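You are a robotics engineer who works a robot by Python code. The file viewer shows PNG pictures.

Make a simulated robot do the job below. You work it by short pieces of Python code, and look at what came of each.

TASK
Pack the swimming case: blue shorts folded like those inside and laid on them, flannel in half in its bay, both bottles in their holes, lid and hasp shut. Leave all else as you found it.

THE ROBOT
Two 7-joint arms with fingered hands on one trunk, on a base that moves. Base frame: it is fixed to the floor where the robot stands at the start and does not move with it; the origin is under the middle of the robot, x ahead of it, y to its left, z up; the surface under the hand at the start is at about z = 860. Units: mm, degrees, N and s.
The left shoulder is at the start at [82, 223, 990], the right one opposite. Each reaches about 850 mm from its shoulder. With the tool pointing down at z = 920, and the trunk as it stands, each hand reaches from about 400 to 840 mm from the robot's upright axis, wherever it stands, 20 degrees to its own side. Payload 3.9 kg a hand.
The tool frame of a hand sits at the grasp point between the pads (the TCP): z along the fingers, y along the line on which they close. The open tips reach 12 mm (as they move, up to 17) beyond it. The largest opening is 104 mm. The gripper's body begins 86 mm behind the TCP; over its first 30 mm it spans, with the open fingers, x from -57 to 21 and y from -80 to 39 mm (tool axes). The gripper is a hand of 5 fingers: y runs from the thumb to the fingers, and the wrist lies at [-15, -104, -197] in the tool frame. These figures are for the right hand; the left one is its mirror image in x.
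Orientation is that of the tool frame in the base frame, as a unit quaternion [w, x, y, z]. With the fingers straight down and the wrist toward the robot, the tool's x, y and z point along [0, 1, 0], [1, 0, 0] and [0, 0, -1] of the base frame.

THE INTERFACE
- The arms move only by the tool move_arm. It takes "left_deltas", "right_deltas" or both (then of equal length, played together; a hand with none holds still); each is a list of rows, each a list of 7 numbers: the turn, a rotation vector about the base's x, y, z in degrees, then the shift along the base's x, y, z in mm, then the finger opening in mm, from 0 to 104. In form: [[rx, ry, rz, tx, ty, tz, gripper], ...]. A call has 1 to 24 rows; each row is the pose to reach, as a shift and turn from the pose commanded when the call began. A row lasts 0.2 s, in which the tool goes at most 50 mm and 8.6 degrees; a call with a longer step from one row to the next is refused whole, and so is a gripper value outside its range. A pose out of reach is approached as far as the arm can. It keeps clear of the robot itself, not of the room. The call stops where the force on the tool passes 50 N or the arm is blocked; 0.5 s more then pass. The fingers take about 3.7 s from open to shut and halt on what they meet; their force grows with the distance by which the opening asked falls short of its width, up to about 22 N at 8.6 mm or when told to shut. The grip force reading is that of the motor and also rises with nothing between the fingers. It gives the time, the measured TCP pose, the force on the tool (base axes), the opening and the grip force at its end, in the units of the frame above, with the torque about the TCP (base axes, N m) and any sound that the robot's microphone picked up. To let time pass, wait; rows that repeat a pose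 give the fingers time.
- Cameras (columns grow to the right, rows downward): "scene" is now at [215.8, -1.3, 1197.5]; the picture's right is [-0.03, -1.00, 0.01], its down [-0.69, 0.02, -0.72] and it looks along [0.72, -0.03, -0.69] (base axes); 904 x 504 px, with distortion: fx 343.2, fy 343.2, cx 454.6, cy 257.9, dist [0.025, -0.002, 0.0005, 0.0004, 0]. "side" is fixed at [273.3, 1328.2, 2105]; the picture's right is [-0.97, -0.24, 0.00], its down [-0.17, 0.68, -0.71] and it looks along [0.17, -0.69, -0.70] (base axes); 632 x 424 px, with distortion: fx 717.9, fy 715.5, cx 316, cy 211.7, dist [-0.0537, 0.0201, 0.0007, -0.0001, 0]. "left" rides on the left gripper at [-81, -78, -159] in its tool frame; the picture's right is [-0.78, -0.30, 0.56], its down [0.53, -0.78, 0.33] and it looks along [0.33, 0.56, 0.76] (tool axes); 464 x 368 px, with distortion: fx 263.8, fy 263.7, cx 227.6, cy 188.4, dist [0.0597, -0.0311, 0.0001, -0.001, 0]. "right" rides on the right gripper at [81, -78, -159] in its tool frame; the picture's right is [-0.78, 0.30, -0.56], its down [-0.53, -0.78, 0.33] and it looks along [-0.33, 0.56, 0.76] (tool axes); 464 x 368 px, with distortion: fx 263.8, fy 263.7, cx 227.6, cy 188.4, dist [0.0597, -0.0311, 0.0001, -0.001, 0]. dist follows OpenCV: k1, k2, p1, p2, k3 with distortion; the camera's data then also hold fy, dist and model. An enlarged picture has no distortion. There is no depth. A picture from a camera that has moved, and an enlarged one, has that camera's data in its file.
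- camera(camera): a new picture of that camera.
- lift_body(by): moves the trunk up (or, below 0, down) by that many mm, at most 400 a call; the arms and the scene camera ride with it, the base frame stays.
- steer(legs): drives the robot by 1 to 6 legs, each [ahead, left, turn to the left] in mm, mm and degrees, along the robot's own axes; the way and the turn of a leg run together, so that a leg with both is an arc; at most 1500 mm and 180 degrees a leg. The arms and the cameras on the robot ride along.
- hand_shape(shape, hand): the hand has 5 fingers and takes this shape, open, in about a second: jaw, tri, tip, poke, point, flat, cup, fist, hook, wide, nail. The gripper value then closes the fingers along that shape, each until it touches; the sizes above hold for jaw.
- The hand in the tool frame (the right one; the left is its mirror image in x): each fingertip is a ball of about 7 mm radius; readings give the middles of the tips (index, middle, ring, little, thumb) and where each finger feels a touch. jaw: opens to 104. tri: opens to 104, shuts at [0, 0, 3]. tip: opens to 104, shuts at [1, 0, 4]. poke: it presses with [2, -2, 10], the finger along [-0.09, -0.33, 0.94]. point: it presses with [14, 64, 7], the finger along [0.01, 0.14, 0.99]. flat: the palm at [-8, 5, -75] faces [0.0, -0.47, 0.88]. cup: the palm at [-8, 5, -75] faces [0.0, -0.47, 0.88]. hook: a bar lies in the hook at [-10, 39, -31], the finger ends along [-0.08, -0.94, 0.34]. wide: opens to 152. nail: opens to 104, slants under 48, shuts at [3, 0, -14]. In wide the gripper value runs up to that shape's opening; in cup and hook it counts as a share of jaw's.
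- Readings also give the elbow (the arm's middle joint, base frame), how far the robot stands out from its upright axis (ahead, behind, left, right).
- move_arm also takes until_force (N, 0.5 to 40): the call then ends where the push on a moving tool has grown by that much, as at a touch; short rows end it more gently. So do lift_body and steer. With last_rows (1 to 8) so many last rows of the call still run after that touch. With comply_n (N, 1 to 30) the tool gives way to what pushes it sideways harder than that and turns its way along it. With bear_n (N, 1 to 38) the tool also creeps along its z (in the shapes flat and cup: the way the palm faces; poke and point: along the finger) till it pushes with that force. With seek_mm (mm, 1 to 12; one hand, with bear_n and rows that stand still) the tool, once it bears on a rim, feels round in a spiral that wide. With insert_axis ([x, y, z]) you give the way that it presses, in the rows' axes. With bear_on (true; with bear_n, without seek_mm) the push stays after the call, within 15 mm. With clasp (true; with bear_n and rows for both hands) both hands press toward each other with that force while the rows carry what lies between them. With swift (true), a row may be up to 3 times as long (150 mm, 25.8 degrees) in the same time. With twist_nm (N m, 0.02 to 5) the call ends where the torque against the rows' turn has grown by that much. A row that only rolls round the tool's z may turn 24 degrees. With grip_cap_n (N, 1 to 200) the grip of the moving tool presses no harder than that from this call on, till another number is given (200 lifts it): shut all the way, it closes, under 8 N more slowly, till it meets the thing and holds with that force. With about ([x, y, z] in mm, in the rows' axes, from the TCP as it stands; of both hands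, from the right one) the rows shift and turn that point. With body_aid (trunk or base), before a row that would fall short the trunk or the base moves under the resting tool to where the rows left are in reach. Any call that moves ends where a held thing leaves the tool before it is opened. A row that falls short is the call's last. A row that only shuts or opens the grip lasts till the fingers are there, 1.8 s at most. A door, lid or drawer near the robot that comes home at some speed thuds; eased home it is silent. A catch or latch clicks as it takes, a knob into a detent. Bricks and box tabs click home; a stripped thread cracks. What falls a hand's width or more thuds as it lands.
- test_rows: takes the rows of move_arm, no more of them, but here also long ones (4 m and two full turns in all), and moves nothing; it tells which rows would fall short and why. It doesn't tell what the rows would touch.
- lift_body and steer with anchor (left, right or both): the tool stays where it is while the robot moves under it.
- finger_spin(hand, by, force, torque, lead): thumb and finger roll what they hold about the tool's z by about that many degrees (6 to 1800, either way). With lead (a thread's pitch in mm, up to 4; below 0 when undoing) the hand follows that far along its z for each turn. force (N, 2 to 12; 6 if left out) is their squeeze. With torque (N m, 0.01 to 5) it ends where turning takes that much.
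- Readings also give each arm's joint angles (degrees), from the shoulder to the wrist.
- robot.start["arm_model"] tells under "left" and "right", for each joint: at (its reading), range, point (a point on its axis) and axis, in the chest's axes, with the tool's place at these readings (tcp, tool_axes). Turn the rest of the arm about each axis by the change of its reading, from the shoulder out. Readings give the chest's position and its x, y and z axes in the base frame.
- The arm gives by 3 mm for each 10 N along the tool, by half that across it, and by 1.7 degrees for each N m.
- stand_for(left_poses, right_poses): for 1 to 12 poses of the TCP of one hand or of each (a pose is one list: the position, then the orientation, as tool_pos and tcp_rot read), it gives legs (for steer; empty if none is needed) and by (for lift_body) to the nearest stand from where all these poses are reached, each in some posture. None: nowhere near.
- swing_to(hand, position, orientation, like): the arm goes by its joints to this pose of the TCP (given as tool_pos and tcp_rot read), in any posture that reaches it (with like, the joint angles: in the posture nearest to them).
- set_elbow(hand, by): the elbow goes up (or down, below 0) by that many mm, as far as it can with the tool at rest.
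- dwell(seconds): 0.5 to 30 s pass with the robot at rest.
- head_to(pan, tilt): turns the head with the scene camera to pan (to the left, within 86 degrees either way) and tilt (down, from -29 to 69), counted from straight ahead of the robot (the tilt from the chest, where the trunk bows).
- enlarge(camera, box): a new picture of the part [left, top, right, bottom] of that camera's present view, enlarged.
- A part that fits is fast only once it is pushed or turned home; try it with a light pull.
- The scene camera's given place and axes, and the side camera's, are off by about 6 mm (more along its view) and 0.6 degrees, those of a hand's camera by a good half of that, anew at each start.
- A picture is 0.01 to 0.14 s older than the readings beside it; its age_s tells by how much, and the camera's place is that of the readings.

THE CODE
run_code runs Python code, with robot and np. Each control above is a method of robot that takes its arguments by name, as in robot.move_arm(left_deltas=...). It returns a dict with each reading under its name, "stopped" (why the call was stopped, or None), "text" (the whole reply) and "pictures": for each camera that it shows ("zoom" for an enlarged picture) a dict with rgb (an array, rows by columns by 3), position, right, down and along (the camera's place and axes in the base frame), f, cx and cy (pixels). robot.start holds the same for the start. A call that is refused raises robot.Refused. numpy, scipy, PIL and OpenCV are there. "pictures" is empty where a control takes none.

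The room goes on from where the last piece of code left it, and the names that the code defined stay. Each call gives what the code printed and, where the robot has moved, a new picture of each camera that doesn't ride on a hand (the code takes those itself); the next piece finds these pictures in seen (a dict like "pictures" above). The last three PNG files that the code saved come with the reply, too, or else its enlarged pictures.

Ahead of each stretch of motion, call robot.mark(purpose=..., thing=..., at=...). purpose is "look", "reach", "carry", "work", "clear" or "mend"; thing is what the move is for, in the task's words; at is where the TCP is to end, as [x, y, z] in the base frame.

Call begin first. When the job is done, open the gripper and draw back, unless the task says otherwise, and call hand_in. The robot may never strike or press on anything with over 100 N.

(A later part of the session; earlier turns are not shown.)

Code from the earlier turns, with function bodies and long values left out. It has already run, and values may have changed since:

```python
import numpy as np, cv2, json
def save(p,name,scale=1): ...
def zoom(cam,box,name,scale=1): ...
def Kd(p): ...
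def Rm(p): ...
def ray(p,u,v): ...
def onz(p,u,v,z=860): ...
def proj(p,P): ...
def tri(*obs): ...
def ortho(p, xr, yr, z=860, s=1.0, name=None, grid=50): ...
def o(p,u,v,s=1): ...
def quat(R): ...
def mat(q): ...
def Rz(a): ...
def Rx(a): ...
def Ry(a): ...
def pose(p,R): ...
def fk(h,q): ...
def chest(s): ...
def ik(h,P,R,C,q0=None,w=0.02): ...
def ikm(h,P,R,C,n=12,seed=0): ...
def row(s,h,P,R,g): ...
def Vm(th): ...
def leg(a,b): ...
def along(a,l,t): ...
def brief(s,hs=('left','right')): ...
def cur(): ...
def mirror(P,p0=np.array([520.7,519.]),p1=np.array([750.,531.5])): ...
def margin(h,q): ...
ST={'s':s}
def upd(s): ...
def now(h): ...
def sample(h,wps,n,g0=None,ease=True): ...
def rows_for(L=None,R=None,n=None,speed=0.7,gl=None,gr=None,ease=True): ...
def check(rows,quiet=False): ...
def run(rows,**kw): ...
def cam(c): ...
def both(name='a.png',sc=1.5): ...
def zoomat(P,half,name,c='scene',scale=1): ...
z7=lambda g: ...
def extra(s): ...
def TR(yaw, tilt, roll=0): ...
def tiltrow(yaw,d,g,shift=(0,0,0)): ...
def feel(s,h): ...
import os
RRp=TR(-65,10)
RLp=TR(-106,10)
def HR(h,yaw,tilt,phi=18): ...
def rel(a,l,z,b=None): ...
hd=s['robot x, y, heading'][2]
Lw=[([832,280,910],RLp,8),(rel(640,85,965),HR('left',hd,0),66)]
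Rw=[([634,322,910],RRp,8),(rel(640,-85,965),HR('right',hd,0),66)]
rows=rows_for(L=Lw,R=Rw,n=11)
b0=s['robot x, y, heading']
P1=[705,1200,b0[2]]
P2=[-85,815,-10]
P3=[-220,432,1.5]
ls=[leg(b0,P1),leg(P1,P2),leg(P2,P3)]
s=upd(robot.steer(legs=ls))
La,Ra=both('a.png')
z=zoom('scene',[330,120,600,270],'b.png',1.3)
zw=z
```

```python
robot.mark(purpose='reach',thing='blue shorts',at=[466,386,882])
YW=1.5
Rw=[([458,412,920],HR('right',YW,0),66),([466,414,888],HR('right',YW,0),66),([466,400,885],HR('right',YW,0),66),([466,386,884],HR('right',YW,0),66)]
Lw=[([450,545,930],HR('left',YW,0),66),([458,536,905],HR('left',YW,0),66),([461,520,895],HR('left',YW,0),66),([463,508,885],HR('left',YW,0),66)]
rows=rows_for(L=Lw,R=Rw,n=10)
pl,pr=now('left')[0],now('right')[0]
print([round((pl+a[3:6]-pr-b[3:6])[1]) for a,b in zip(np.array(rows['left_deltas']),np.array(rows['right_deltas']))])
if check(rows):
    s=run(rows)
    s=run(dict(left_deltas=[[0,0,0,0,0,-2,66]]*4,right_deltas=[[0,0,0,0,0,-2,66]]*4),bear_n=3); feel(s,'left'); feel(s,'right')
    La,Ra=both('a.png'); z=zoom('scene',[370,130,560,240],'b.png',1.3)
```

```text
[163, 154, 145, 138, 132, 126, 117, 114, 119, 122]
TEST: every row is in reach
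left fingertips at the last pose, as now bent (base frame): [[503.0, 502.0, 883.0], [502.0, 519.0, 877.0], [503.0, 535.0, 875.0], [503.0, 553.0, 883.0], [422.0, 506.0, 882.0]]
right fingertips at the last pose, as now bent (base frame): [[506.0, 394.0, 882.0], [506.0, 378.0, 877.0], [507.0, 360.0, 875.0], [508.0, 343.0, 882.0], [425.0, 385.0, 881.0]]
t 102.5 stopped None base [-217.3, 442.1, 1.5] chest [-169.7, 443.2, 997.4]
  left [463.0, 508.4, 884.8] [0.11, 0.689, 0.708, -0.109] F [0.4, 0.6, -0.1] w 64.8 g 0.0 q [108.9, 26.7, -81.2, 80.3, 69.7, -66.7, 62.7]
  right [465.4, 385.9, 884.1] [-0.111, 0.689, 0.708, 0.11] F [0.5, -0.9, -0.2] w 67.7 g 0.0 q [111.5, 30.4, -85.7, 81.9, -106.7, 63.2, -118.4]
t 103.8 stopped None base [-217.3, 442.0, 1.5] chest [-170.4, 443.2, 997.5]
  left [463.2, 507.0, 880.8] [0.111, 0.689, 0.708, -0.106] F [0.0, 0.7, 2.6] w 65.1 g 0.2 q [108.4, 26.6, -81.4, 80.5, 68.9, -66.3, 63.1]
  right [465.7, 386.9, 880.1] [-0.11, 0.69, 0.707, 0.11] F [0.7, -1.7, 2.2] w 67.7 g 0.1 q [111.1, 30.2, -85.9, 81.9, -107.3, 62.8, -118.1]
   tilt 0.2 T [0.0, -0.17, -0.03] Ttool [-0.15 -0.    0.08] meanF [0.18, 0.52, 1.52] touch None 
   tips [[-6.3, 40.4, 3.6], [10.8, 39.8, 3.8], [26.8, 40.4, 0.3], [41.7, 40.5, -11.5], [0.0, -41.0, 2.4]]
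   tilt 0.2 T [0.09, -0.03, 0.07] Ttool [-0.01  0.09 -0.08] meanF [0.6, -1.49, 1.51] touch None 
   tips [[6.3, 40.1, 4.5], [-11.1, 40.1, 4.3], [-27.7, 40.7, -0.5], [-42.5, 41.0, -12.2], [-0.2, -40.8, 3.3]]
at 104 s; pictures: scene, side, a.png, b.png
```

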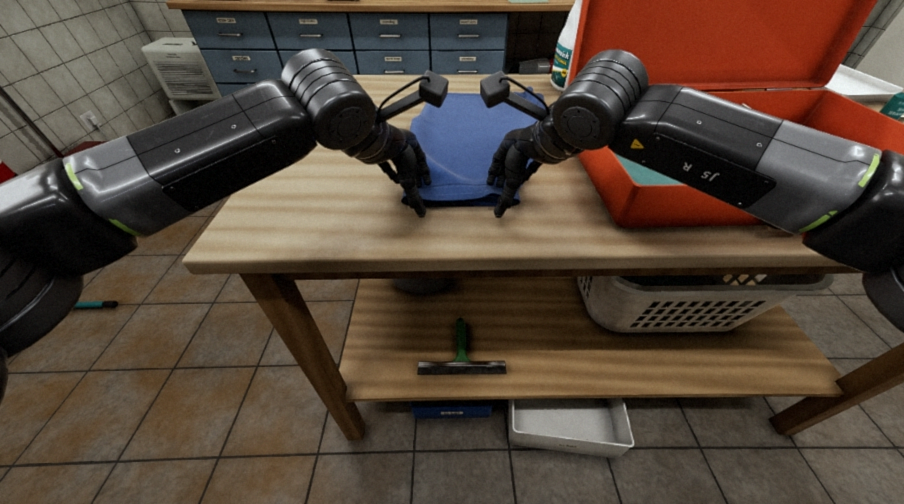

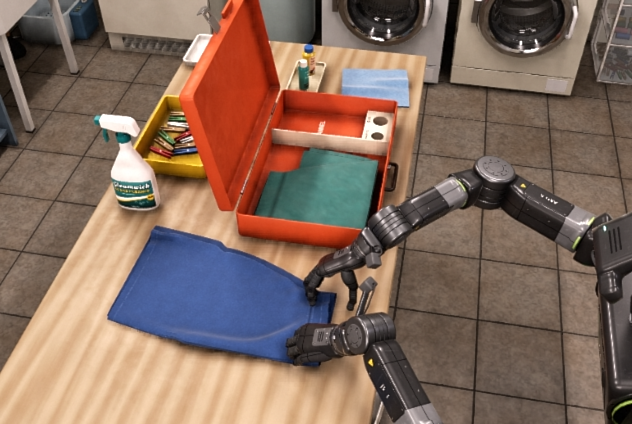

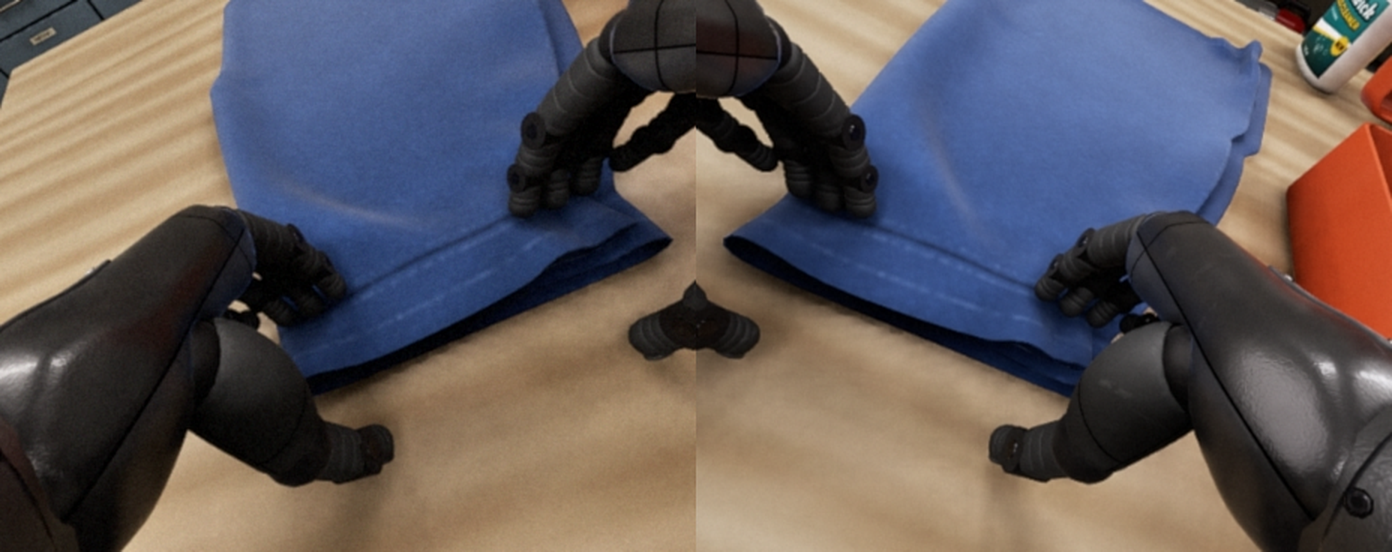

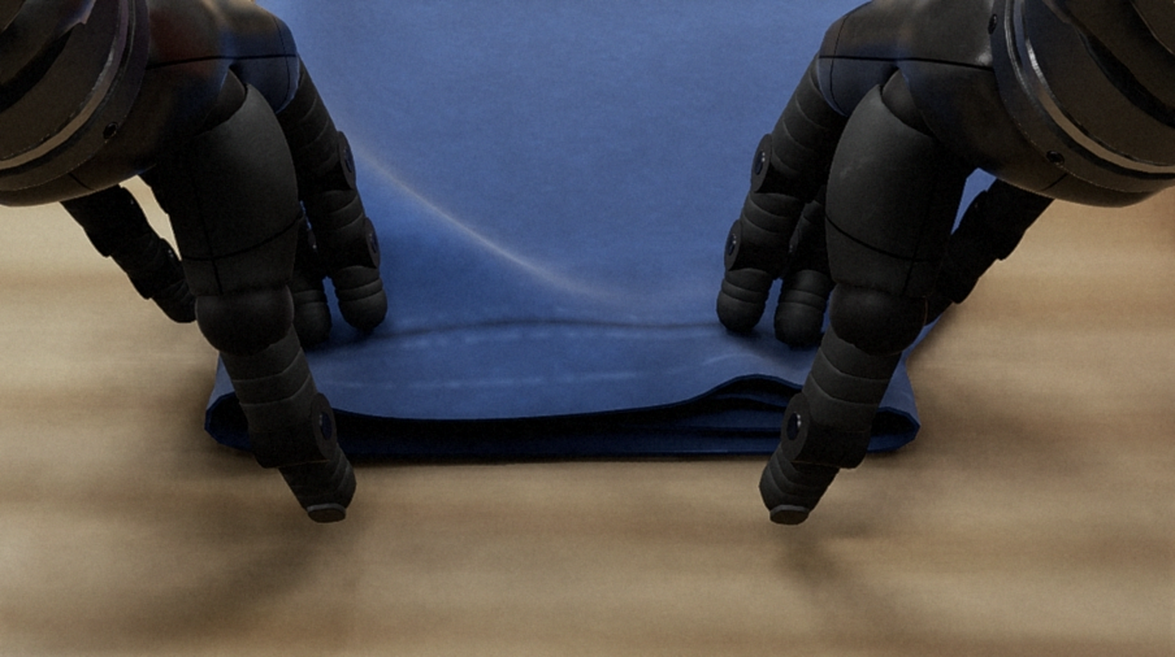

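```python
robot.mark(purpose='work',thing='blue shorts',at=[325,383,858])
dr=[[0,0,0,-d,-d*0.026,0,66] for d in (5,13,23,31,35)]
s=run(dict(left_deltas=dr,right_deltas=dr),bear_n=3)
La,Ra=both('a.png'); z=zoom('scene',[370,140,560,250],'b.png',1.3); z=zoom('side',[95,200,395,385],'c.png',1.6)
```

```text
t 105.4 stopped None base [-217.3, 442.1, 1.5] chest [-170.2, 443.2, 997.5]
  left [428.7, 506.2, 880.3] [0.113, 0.69, 0.707, -0.105] F [2.0, -0.1, 3.2] w 65.1 g 0.0 q [108.1, 30.3, -81.0, 90.4, 66.7, -68.8, 69.2]
  right [431.4, 386.3, 880.1] [-0.108, 0.689, 0.708, 0.111] F [1.8, -1.3, 3.4] w 68.1 g 0.0 q [111.6, 34.1, -86.0, 91.7, -109.6, 64.7, -111.9]
at 105 s; pictures: scene, side, a.png, b.png, c.png
```

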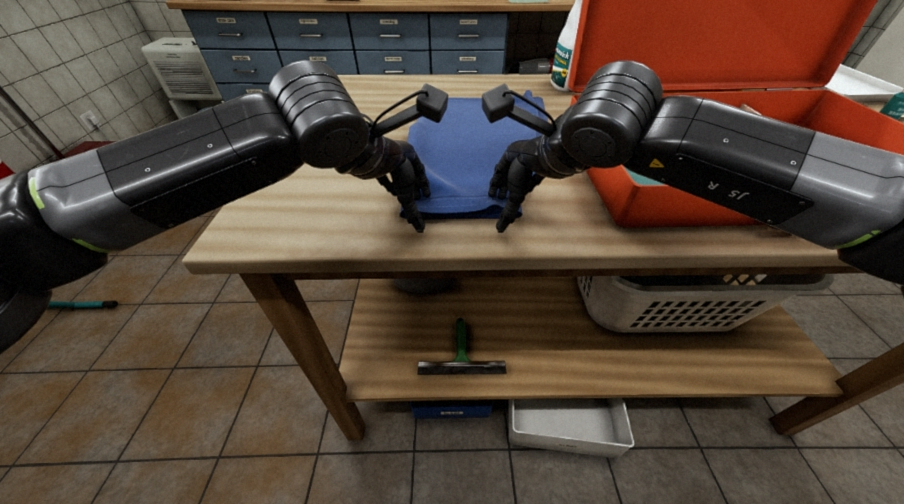

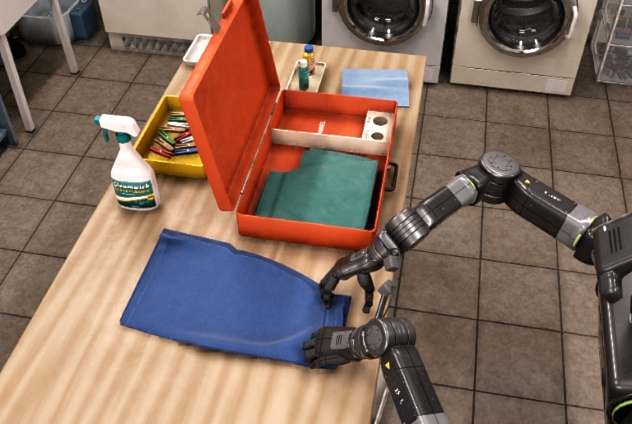

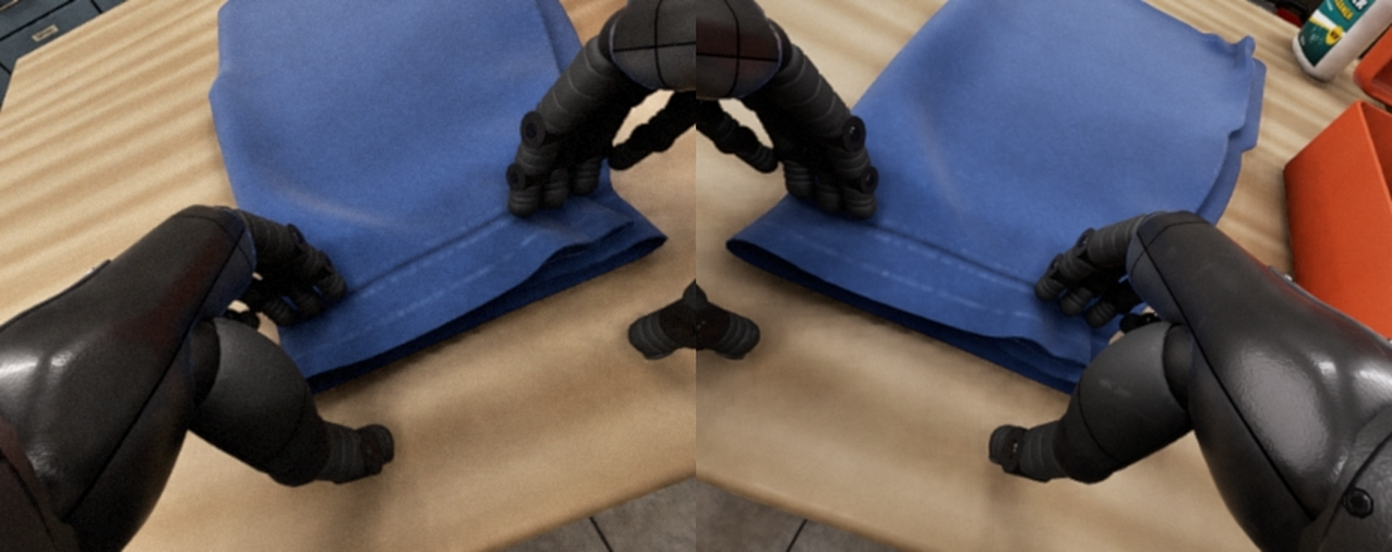

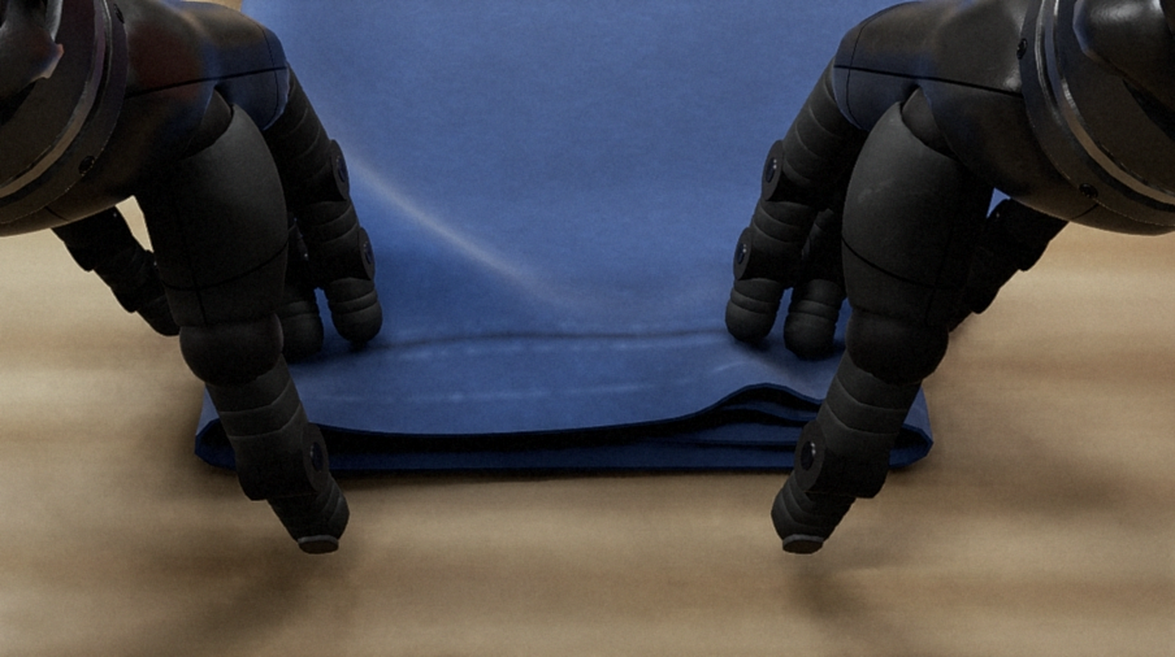

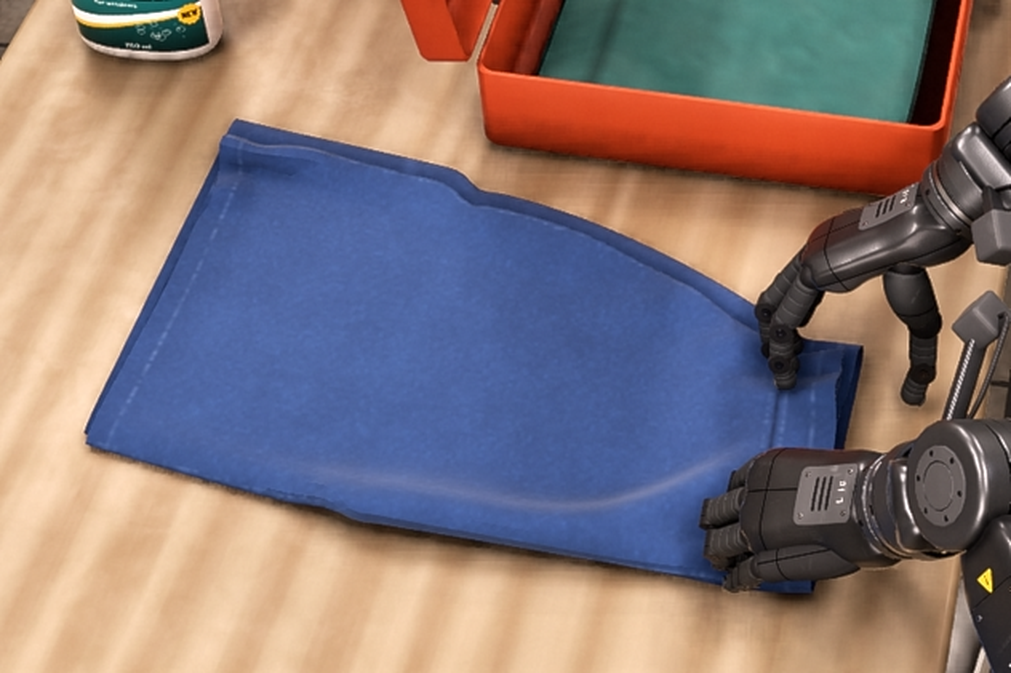

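```python
def ftool(h,w): return np.array([19 if h=='left' else -19,w/2+7,2.])
def finger(h,w): p,R=now(h); return p+R@ftool(h,w)
FL,FR=finger('left',66),finger('right',66); print(FL,FR)
def slide(h,F0,xe,tmax):
    out=[]
    for u in np.r_[np.linspace(0,0.48,4)[1:],np.linspace(0.48,1,8)[1:]]:
        t=max(0,(u-0.48)/0.52)*tmax; R=HR(h,YW,t); F=F0+np.array([1,0.026,0])*(xe-F0[0])*u
        out.append((F-R@ftool(h,66),R,66))
    return out
def direct(L=None,R=None):
    d={}
    for h,w in (('left',L),('right',R)):
        if w: d[h+'_deltas']=[[round(float(x),2) for x in row(ST['s'],h,*a)] for a in w]
    return d
for tm in (35,38,42):
    rows=direct(slide('left',FL,352,tm),slide('right',FR,357,tm)); print(tm); check(rows)
print(onz(cam('side'),164,229,864))
```

```text
[468.29744554 524.7023251  872.90363113] [471.90207506 369.86563497 872.71802454]
35
TEST: right hand would fall short: row 10 (row 10: joint 5 at its end (1 is at the shoulder); short by 7.0 mm and 4.0 degrees; another posture of the arm reaches the last pose; with body_aid the robot looks for a place from which the rows are in reach)
left fingertips at the last pose, as now bent (base frame): [[349.0, 497.0, 876.0], [351.0, 513.0, 871.0], [352.0, 530.0, 871.0], [348.0, 548.0, 876.0], [282.0, 501.0, 829.0]]
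right fingertips at the last pose, as now bent (base frame): [[352.0, 391.0, 876.0], [357.0, 375.0, 872.0], [358.0, 359.0, 870.0], [354.0, 340.0, 876.0], [287.0, 383.0, 829.0]]
38
TEST: right hand would fall short: row 10 (row 10: joint 5 at its end (1 is at the shoulder); short by 10.0 mm and 7.0 degrees; another posture of the arm reaches the last pose; with body_aid the robot looks for a place from which the rows are in reach)
left fingertips at the last pose, as now bent (base frame): [[348.0, 497.0, 875.0], [351.0, 513.0, 871.0], [352.0, 530.0, 871.0], [348.0, 548.0, 876.0], [285.0, 501.0, 825.0]]
right fingertips at the last pose, as now bent (base frame): [[352.0, 391.0, 875.0], [357.0, 375.0, 872.0], [358.0, 359.0, 870.0], [353.0, 340.0, 876.0], [289.0, 383.0, 825.0]]
42
TEST: right hand would fall short: row 9, 10 (row 9: joint 5 at its end (1 is at the shoulder); short by 7.0 mm and 5.0 degrees; another posture of the arm reaches the last pose; with body_aid the robot looks for a place from which the rows are in reach)
left fingertips at the last pose, as now bent (base frame): [[348.0, 497.0, 875.0], [351.0, 513.0, 871.0], [352.0, 530.0, 871.0], [347.0, 548.0, 876.0], [288.0, 502.0, 821.0]]
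right fingertips at the last pose, as now bent (base frame): [[352.0, 391.0, 875.0], [357.0, 375.0, 872.0], [358.0, 359.0, 870.0], [353.0, 340.0, 875.0], [292.0, 383.0, 821.0]]
[913.88459701 245.61651634 864.        ]
at 105 s; pictures: scene, side
```

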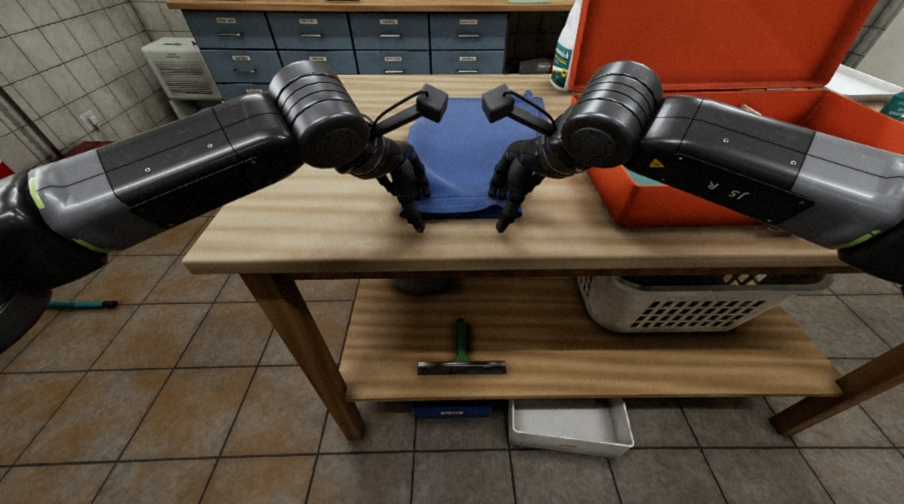

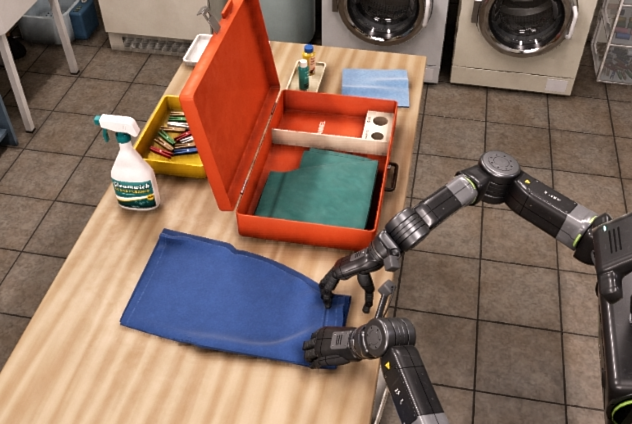

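```python
P,R_,_=slide('right',FR,357,38)[-1]; print(P, s['right_elbow'])
C=chest(s)
for q0 in ([110,40,-100,130,-160,70,-70],[130,40,-120,130,-160,70,-60],[145,35,-130,130,-155,70,-55],[160,25,-140,130,-150,70,-50]):
    q,e,a,pts=ik('right',P,R_,C,q0,w=0.03); p0,R0_=now('right'); q1,e1,a1,pts1=ik('right',p0,R0_,C,[q[0],q[1],q[2],92,-110,65,-110],w=0.03)
    print(q.round(),round(e,1),round(a,1),pts[3].round(),'| now',q1.round(),pts1[3].round())
```

```text
[320.24936492 383.37385402 854.21711663] [155.0, 61.0, 1023.0]
[ 147.   18. -142.  135. -162.   72.  -29.] 9.8 6.9 [ 118.  133. 1188.] | now [ 136.   28. -123.   91.  -91.   41. -107.] [ 135.   86. 1133.]
[ 148.   18. -142.  135. -162.   72.  -29.] 9.8 6.9 [ 118.  136. 1189.] | now [ 137.   28. -123.   91.  -91.   41. -107.] [ 135.   87. 1134.]
[ 148.   17. -143.  135. -162.   72.  -28.] 9.8 6.9 [ 117.  139. 1192.] | now [ 137.   28. -123.   91.  -90.   41. -107.] [ 134.   87. 1135.]
[ 148.   17. -143.  135. -162.   72.  -27.] 9.8 6.9 [ 116.  142. 1193.] | now [ 137.   28. -124.   91.  -90.   41. -107.] [ 134.   88. 1136.]
at 105 s; pictures: none, as the robot has not moved
```

```python
for tm in (28,26,24,22):
    rows=direct(slide('left',FL,351,tm),slide('right',FR,356,tm)); print(tm)
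    if check(rows,True): break
TM=tm
s=run(rows,bear_n=3); print(finger('left',66),finger('right',66))
La,Ra=both('a.png'); z=zoom('scene',[350,170,580,330],'b.png',1.3); z=zoom('side',[125,200,425,400],'c.png',1.6)
```

```text
28
t 107.9 stopped None base [-217.3, 442.1, 1.5] chest [-171.2, 443.2, 997.5]
  left [313.3, 502.7, 859.8] [0.276, 0.696, 0.66, 0.066] F [0.8, 0.5, 3.2] w 65.5 g 0.1 q [97.9, 41.5, -86.1, 133.3, 19.7, -78.5, 98.9]
  right [316.4, 383.0, 859.6] [0.057, 0.643, 0.711, 0.279] F [1.6, -2.8, 1.8] w 68.5 g 0.1 q [102.2, 47.0, -90.6, 134.8, -159.5, 73.5, -79.1]
[351.77490375 521.16378585 871.79042924] [355.74555127 366.37018179 871.44806912]
at 108 s; pictures: scene, side, a.png, b.png, c.png
```

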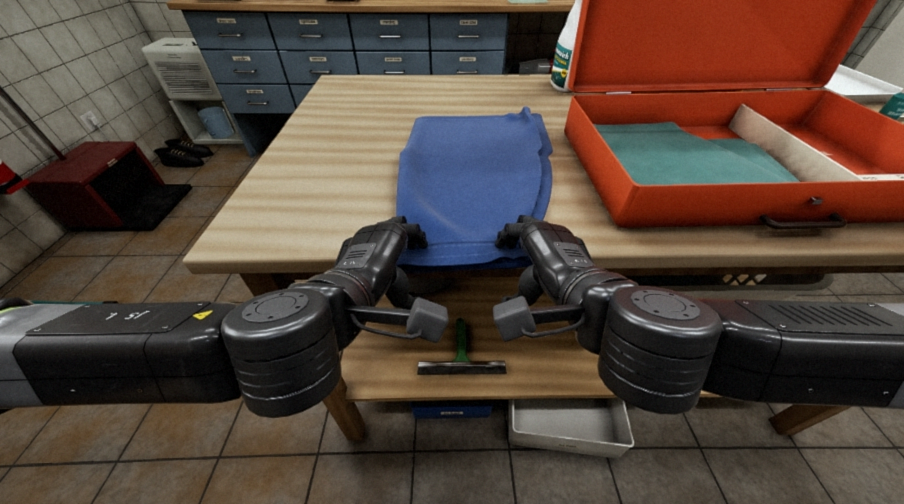

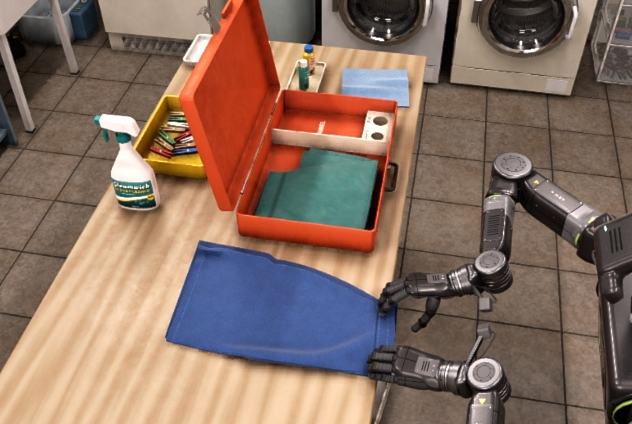

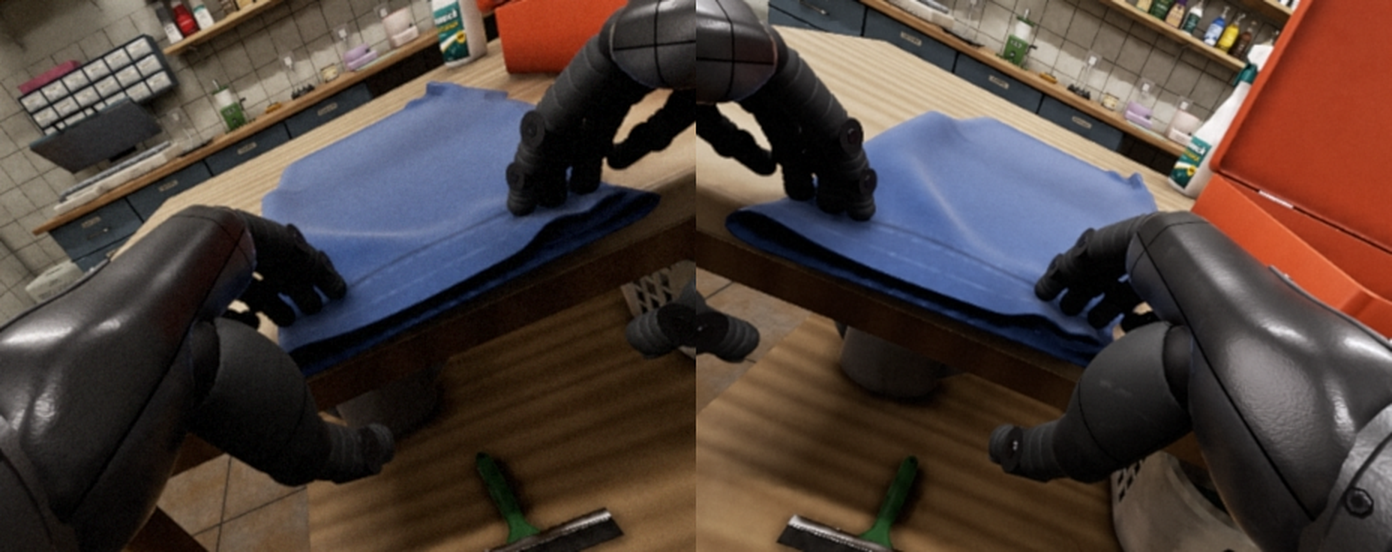

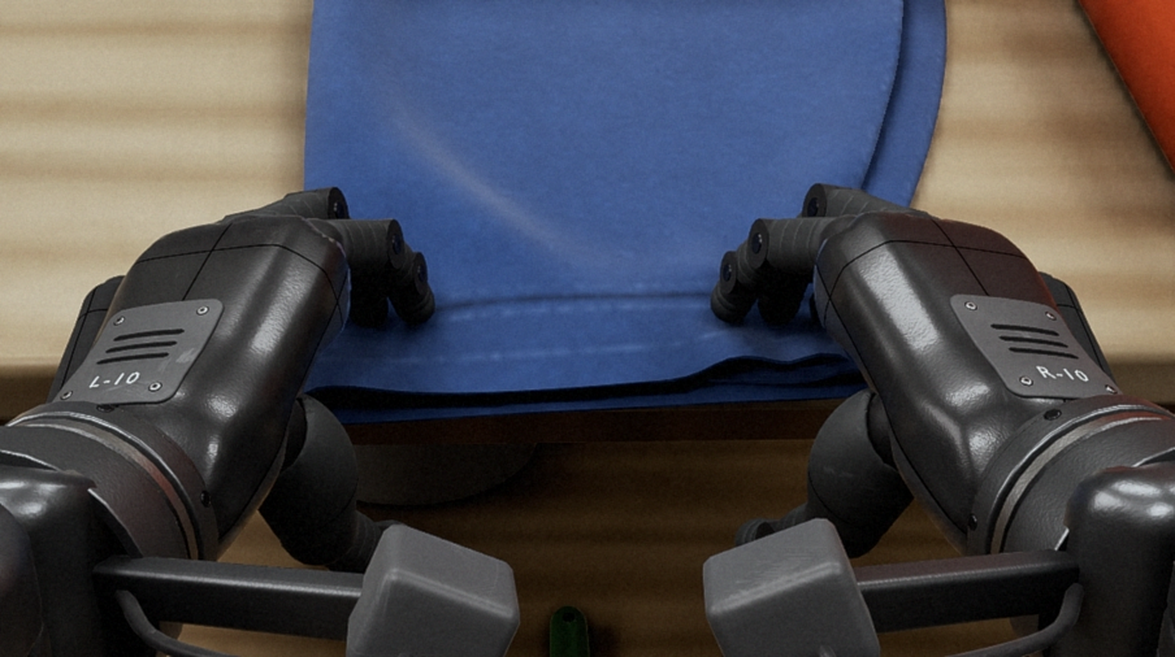

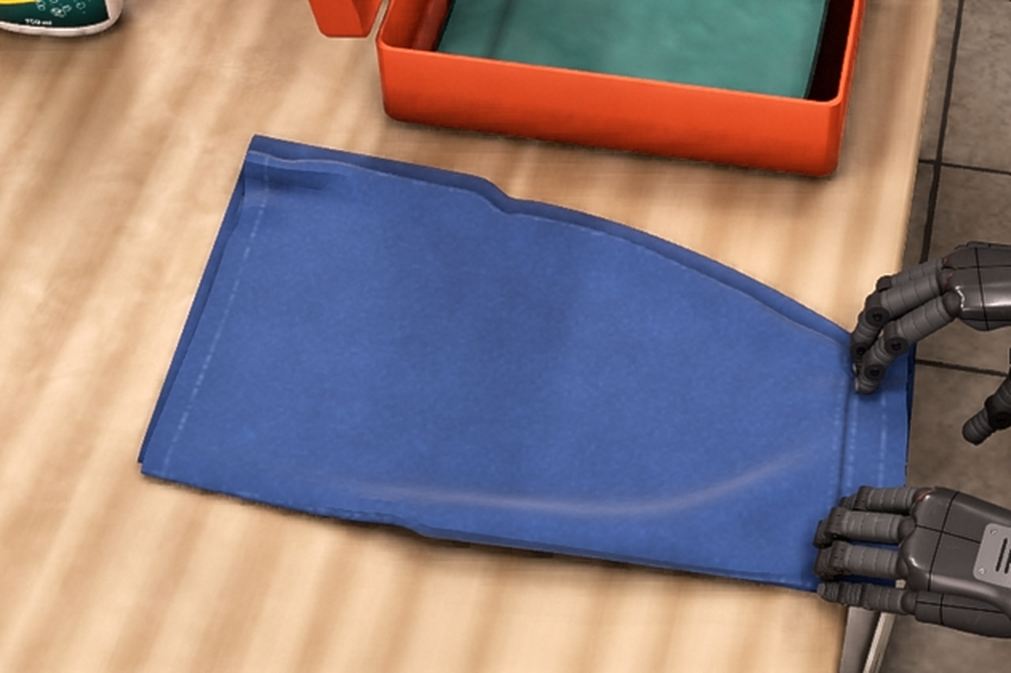

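```python
zs=z; zq=zoom('scene',[350,170,580,330],'/tmp/x.png'); os.remove('/tmp/x.png')
zl2=zoom('left',[170,90,464,290],'a.png',2); zr2=zoom('right',[0,90,294,290],'b.png',2)
for u,v in ((340,424),(600,414),(850,400)): print('bottom edge (scene)',onz(*o(zq,u,v,1.3),z=862).round(1))
print('table edge scene',onz(*o(zq,40,366,1.3),z=858).round(1),onz(*o(zq,1150,356,1.3),z=858).round(1))
print('bottom edge L',onz(*o(La,330,374,1.5),z=862).round(),onz(*o(La,480,305,1.5),z=862).round(),onz(*o(La,640,222,1.5),z=862).round())
print('bottom edge R',onz(*o(Ra,770-696,258,1.5),z=862).round(),onz(*o(Ra,930-696,316,1.5),z=862).round(),onz(*o(Ra,1080-696,365,1.5),z=862).round())
```

```text
bottom edge (scene) [303.9 519.9 862. ]
bottom edge (scene) [310.2 437.2 862. ]
bottom edge (scene) [318.3 356.3 862. ]
table edge scene [331.5 624.7 858. ] [345.1 251.3 858. ]
bottom edge L [302. 511. 862.] [308. 437. 862.] [320. 357. 862.]
bottom edge R [303. 504. 862.] [310. 434. 862.] [322. 360. 862.]
at 108 s; pictures: a.png, b.png
```

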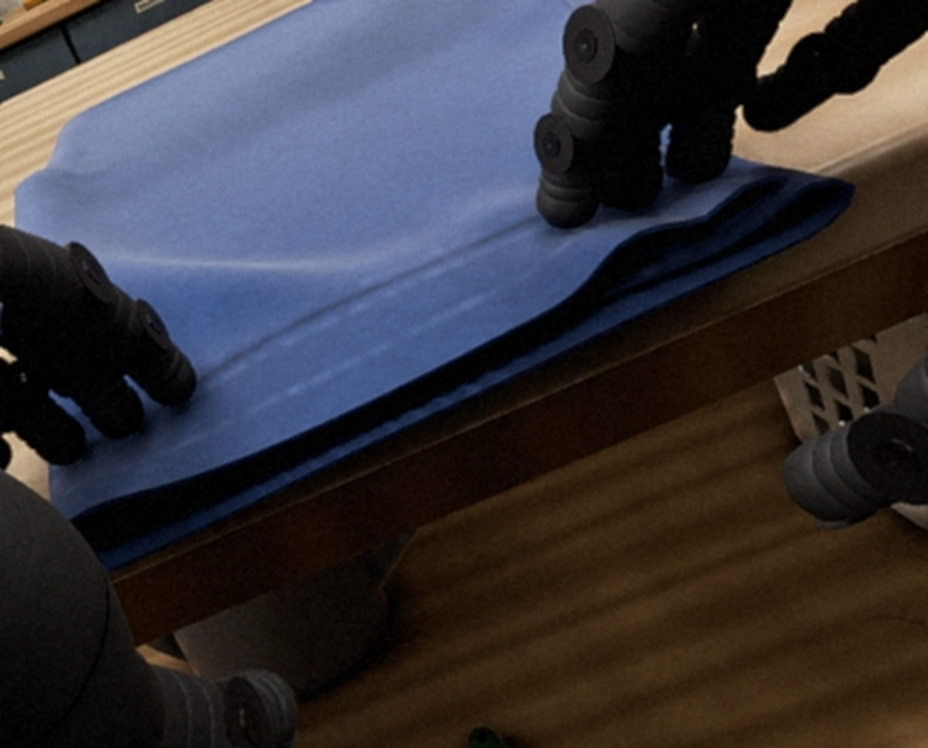

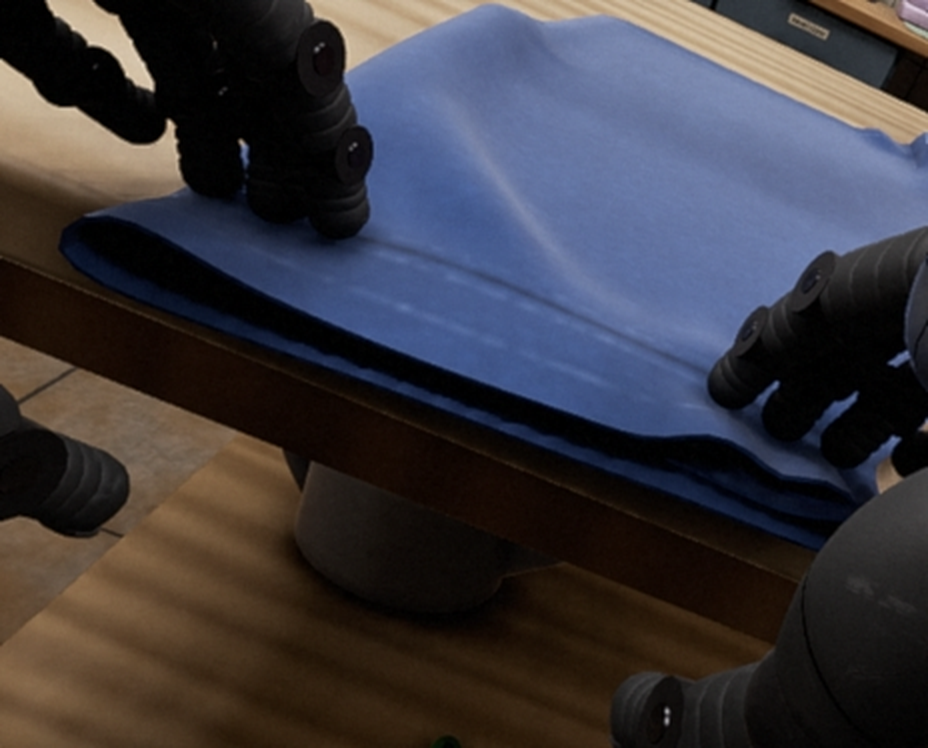

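```python
robot.mark(purpose='reach',thing='blue shorts',at=[351,384,878])
def scoop(h,dx):
    p,R=now(h); T0=p+R@np.array([0,-40,2.5]); out=[]
    tab=[(66,T0[0]-dx+2,845),(66,300,846),(63,317,847)]+[(w,np.interp(-w,[-63,-50,-35,-20,-8,0],[317,330,335,338,343,344]),np.interp(-w,[-63,-50,-35,-20,-8,0],[847,853,861,867,872,873])) for w in (57,51.5,46,40.5,35,29.5,24,18.5,13,7.5)]
    for w,x,z in tab:
        T=np.array([x+dx,T0[1]+0.026*(x+dx-T0[0]),z]); out.append((T-R@np.array([0,-(w/2+7),2.5]),R,w))
    out.append((out[-1][0],R,0))
    return out
rows=direct(scoop('left',-7),scoop('right',0)); print(np.array(rows['right_deltas'])[:,3:].round())
if check(rows,True):
    s=run(rows); feel(s,'left'); feel(s,'right')
    zl2=zoom('left',[170,90,464,290],'a.png',2); zr2=zoom('right',[0,90,294,290],'b.png',2); z=zoom('scene',[350,170,580,330],'c.png',1.3)
```

```text
[[ 2.  0.  6. 66.]
 [18.  0.  7. 66.]
 [33.  1.  8. 63.]
 [37.  1.  9. 57.]
 [40.  1. 10. 52.]
 [40.  1. 12. 46.]
 [40.  1. 13. 40.]
 [39.  1. 15. 35.]
 [38.  1. 16. 30.]
 [36.  1. 17. 24.]
 [35.  1. 18. 18.]
 [35.  1. 19. 13.]
 [35.  1. 20.  8.]
 [35.  1. 20.  0.]]
t 111.6 stopped None base [-217.3, 442.1, 1.5] chest [-171.6, 443.2, 999.4]
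  left [344.0, 503.2, 878.0] [0.274, 0.696, 0.661, 0.063] F [0.5, 0.7, 0.5] w 13.3 g 10.0 q [100.1, 40.8, -84.4, 127.2, 24.2, -74.1, 95.5]
  right [351.9, 384.6, 878.2] [0.055, 0.643, 0.712, 0.276] F [0.9, -2.1, 0.4] w 11.8 g 9.8 q [104.3, 45.7, -88.9, 127.5, -154.4, 68.4, -83.1]
   tilt 27.7 T [-0.06, -0.12, -0.13] Ttool [-0.09 -0.12  0.12] meanF None touch None 
   tips [[-6.1, 10.5, 3.4], [11.0, 12.1, 3.3], [28.0, 9.5, 0.8], [43.9, 11.3, -11.9], [-1.1, -7.2, 1.1]]
   tilt 27.6 T [0.17, 0.0, 0.29] Ttool [ 0.05  0.29 -0.17] meanF None touch None 
   tips [[6.1, 6.8, 2.8], [-10.7, 9.2, 3.4], [-27.1, 5.8, -0.4], [-42.7, 43.8, -10.9], [1.1, -10.9, 2.7]]
at 112 s; pictures: scene, side, a.png, b.png, c.png
```

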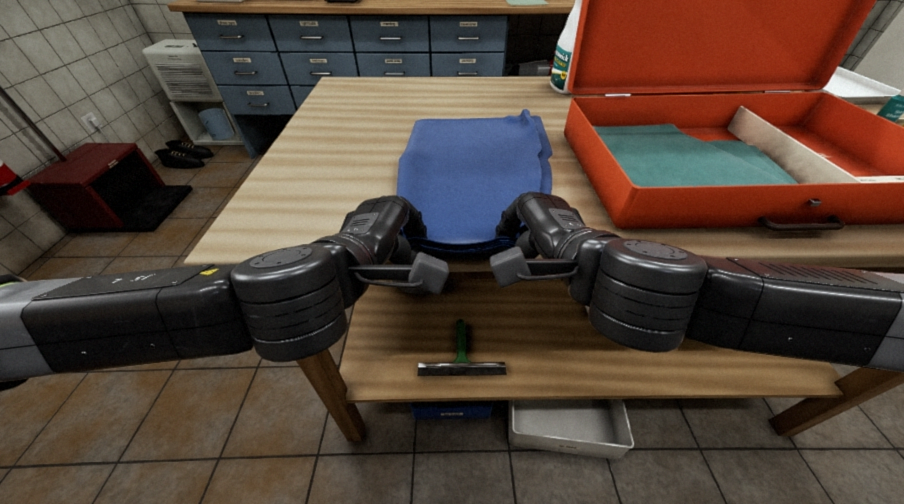

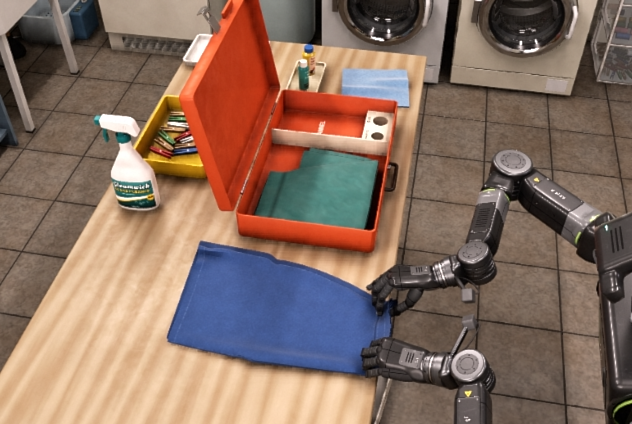

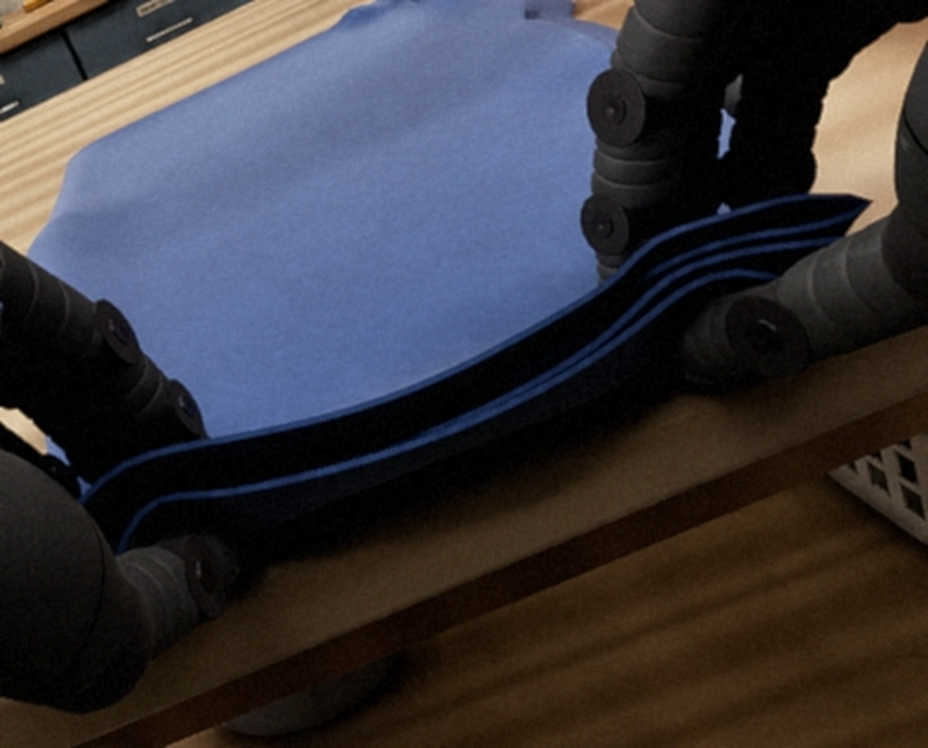

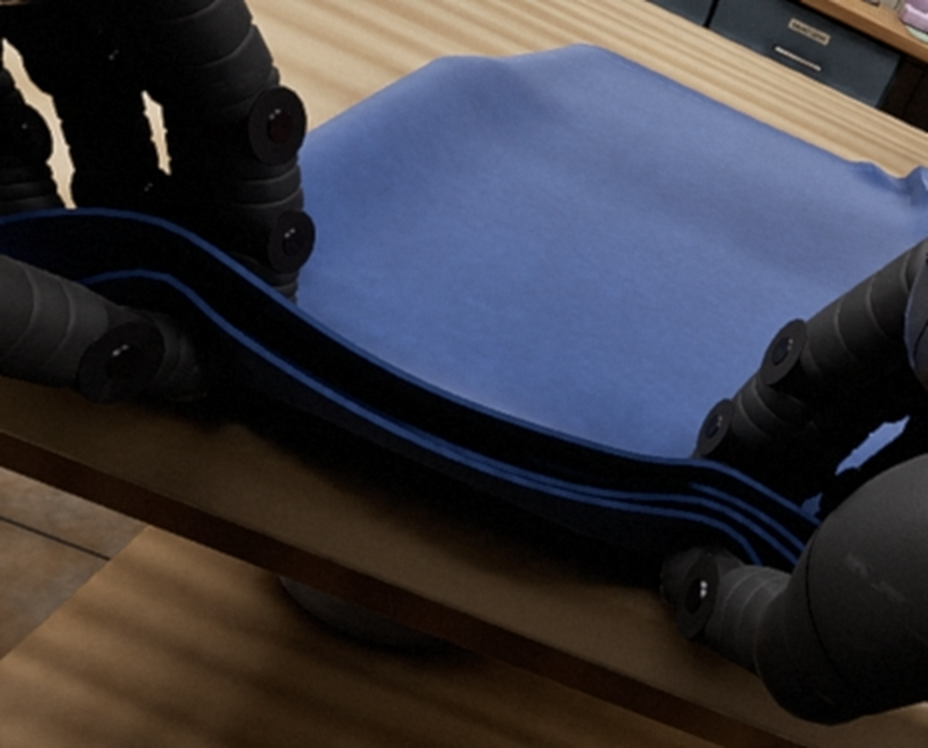

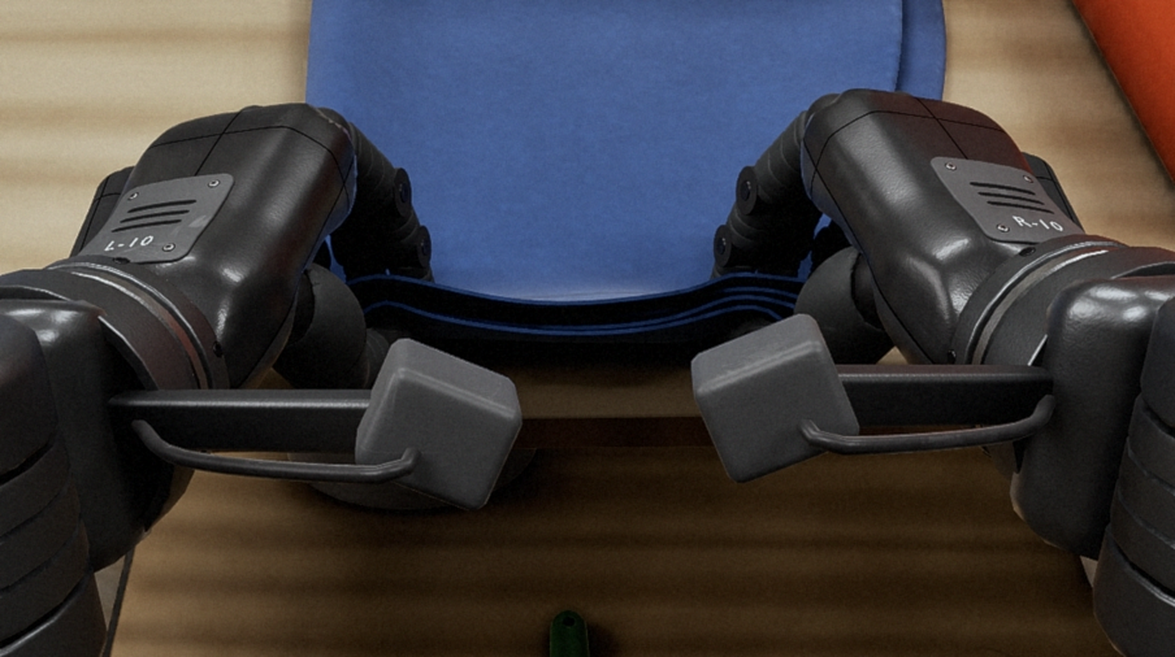

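```python
robot.mark(purpose='carry',thing='blue shorts',at=[400,385,1400])
pL,pR=now('left')[0],now('right')[0]; DLR=pL-pR; MID=(pL+pR)/2; print(DLR,MID)
HALF=np.linalg.norm(DLR[:2])/2
def pair(wps,g=0):
    """wps: (x,y,z,yaw,tilt) of the middle between the hands"""
    L=[];R=[]
    for x,y,z,yaw,t in wps:
        d=Rz(yaw+DYAW)@np.array([0,HALF,0])
        L.append((np.array([x,y,z])+d,HR('left',yaw,t),g)); R.append((np.array([x,y,z])-d,HR('right',yaw,t),g))
    return dict(L=L,R=R)
DYAW=np.degrees(np.arctan2(-DLR[0],DLR[1]))-YW; print(DYAW)
rows=rows_for(**pair([(350,444,900,YW,28),(362,444,960,YW,28),(385,445,1050,YW,30)]),n=7,gl=0,gr=0)
if check(rows,True):
    s=run(rows); feel(s,'left'); feel(s,'right'); La,Ra=both('a.png'); z=zoom('side',[125,170,465,400],'c.png',1.6)
```

```text
[ -7.9 118.6  -0.2] [347.95 443.9  878.1 ]
2.3108683997135206
t 113.7 stopped None base [-217.3, 442.1, 1.5] chest [-170.3, 443.3, 997.6]
  left [381.0, 504.6, 1049.7] [0.288, 0.694, 0.655, 0.077] F [-0.5, 0.9, -0.9] w 9.2 g 9.7 q [118.7, 36.5, -74.1, 112.2, 48.4, -74.4, 80.8]
  right [389.1, 386.5, 1050.1] [0.069, 0.636, 0.712, 0.289] F [0.9, -2.1, -1.5] w 10.4 g 10.1 q [122.6, 40.9, -79.0, 112.1, -128.4, 68.9, -99.8]
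   tilt 30.1 T [-0.08, -0.09, -0.11] Ttool [-0.07 -0.13  0.08] meanF None touch None 
   tips [[-6.1, 11.2, 4.3], [10.9, 10.8, 3.0], [28.7, 6.0, -0.2], [43.3, 7.7, -12.4], [-1.2, -5.6, 0.8]]
   tilt 30.0 T [0.21, -0.04, 0.3] Ttool [ 0.    0.33 -0.16] meanF None touch None 
   tips [[6.1, 6.8, 2.8], [-10.7, 9.2, 3.4], [-27.2, 5.1, -0.3], [-42.7, 43.8, -10.9], [0.9, -9.5, 1.5]]
at 114 s; pictures: scene, side, a.png, c.png
```

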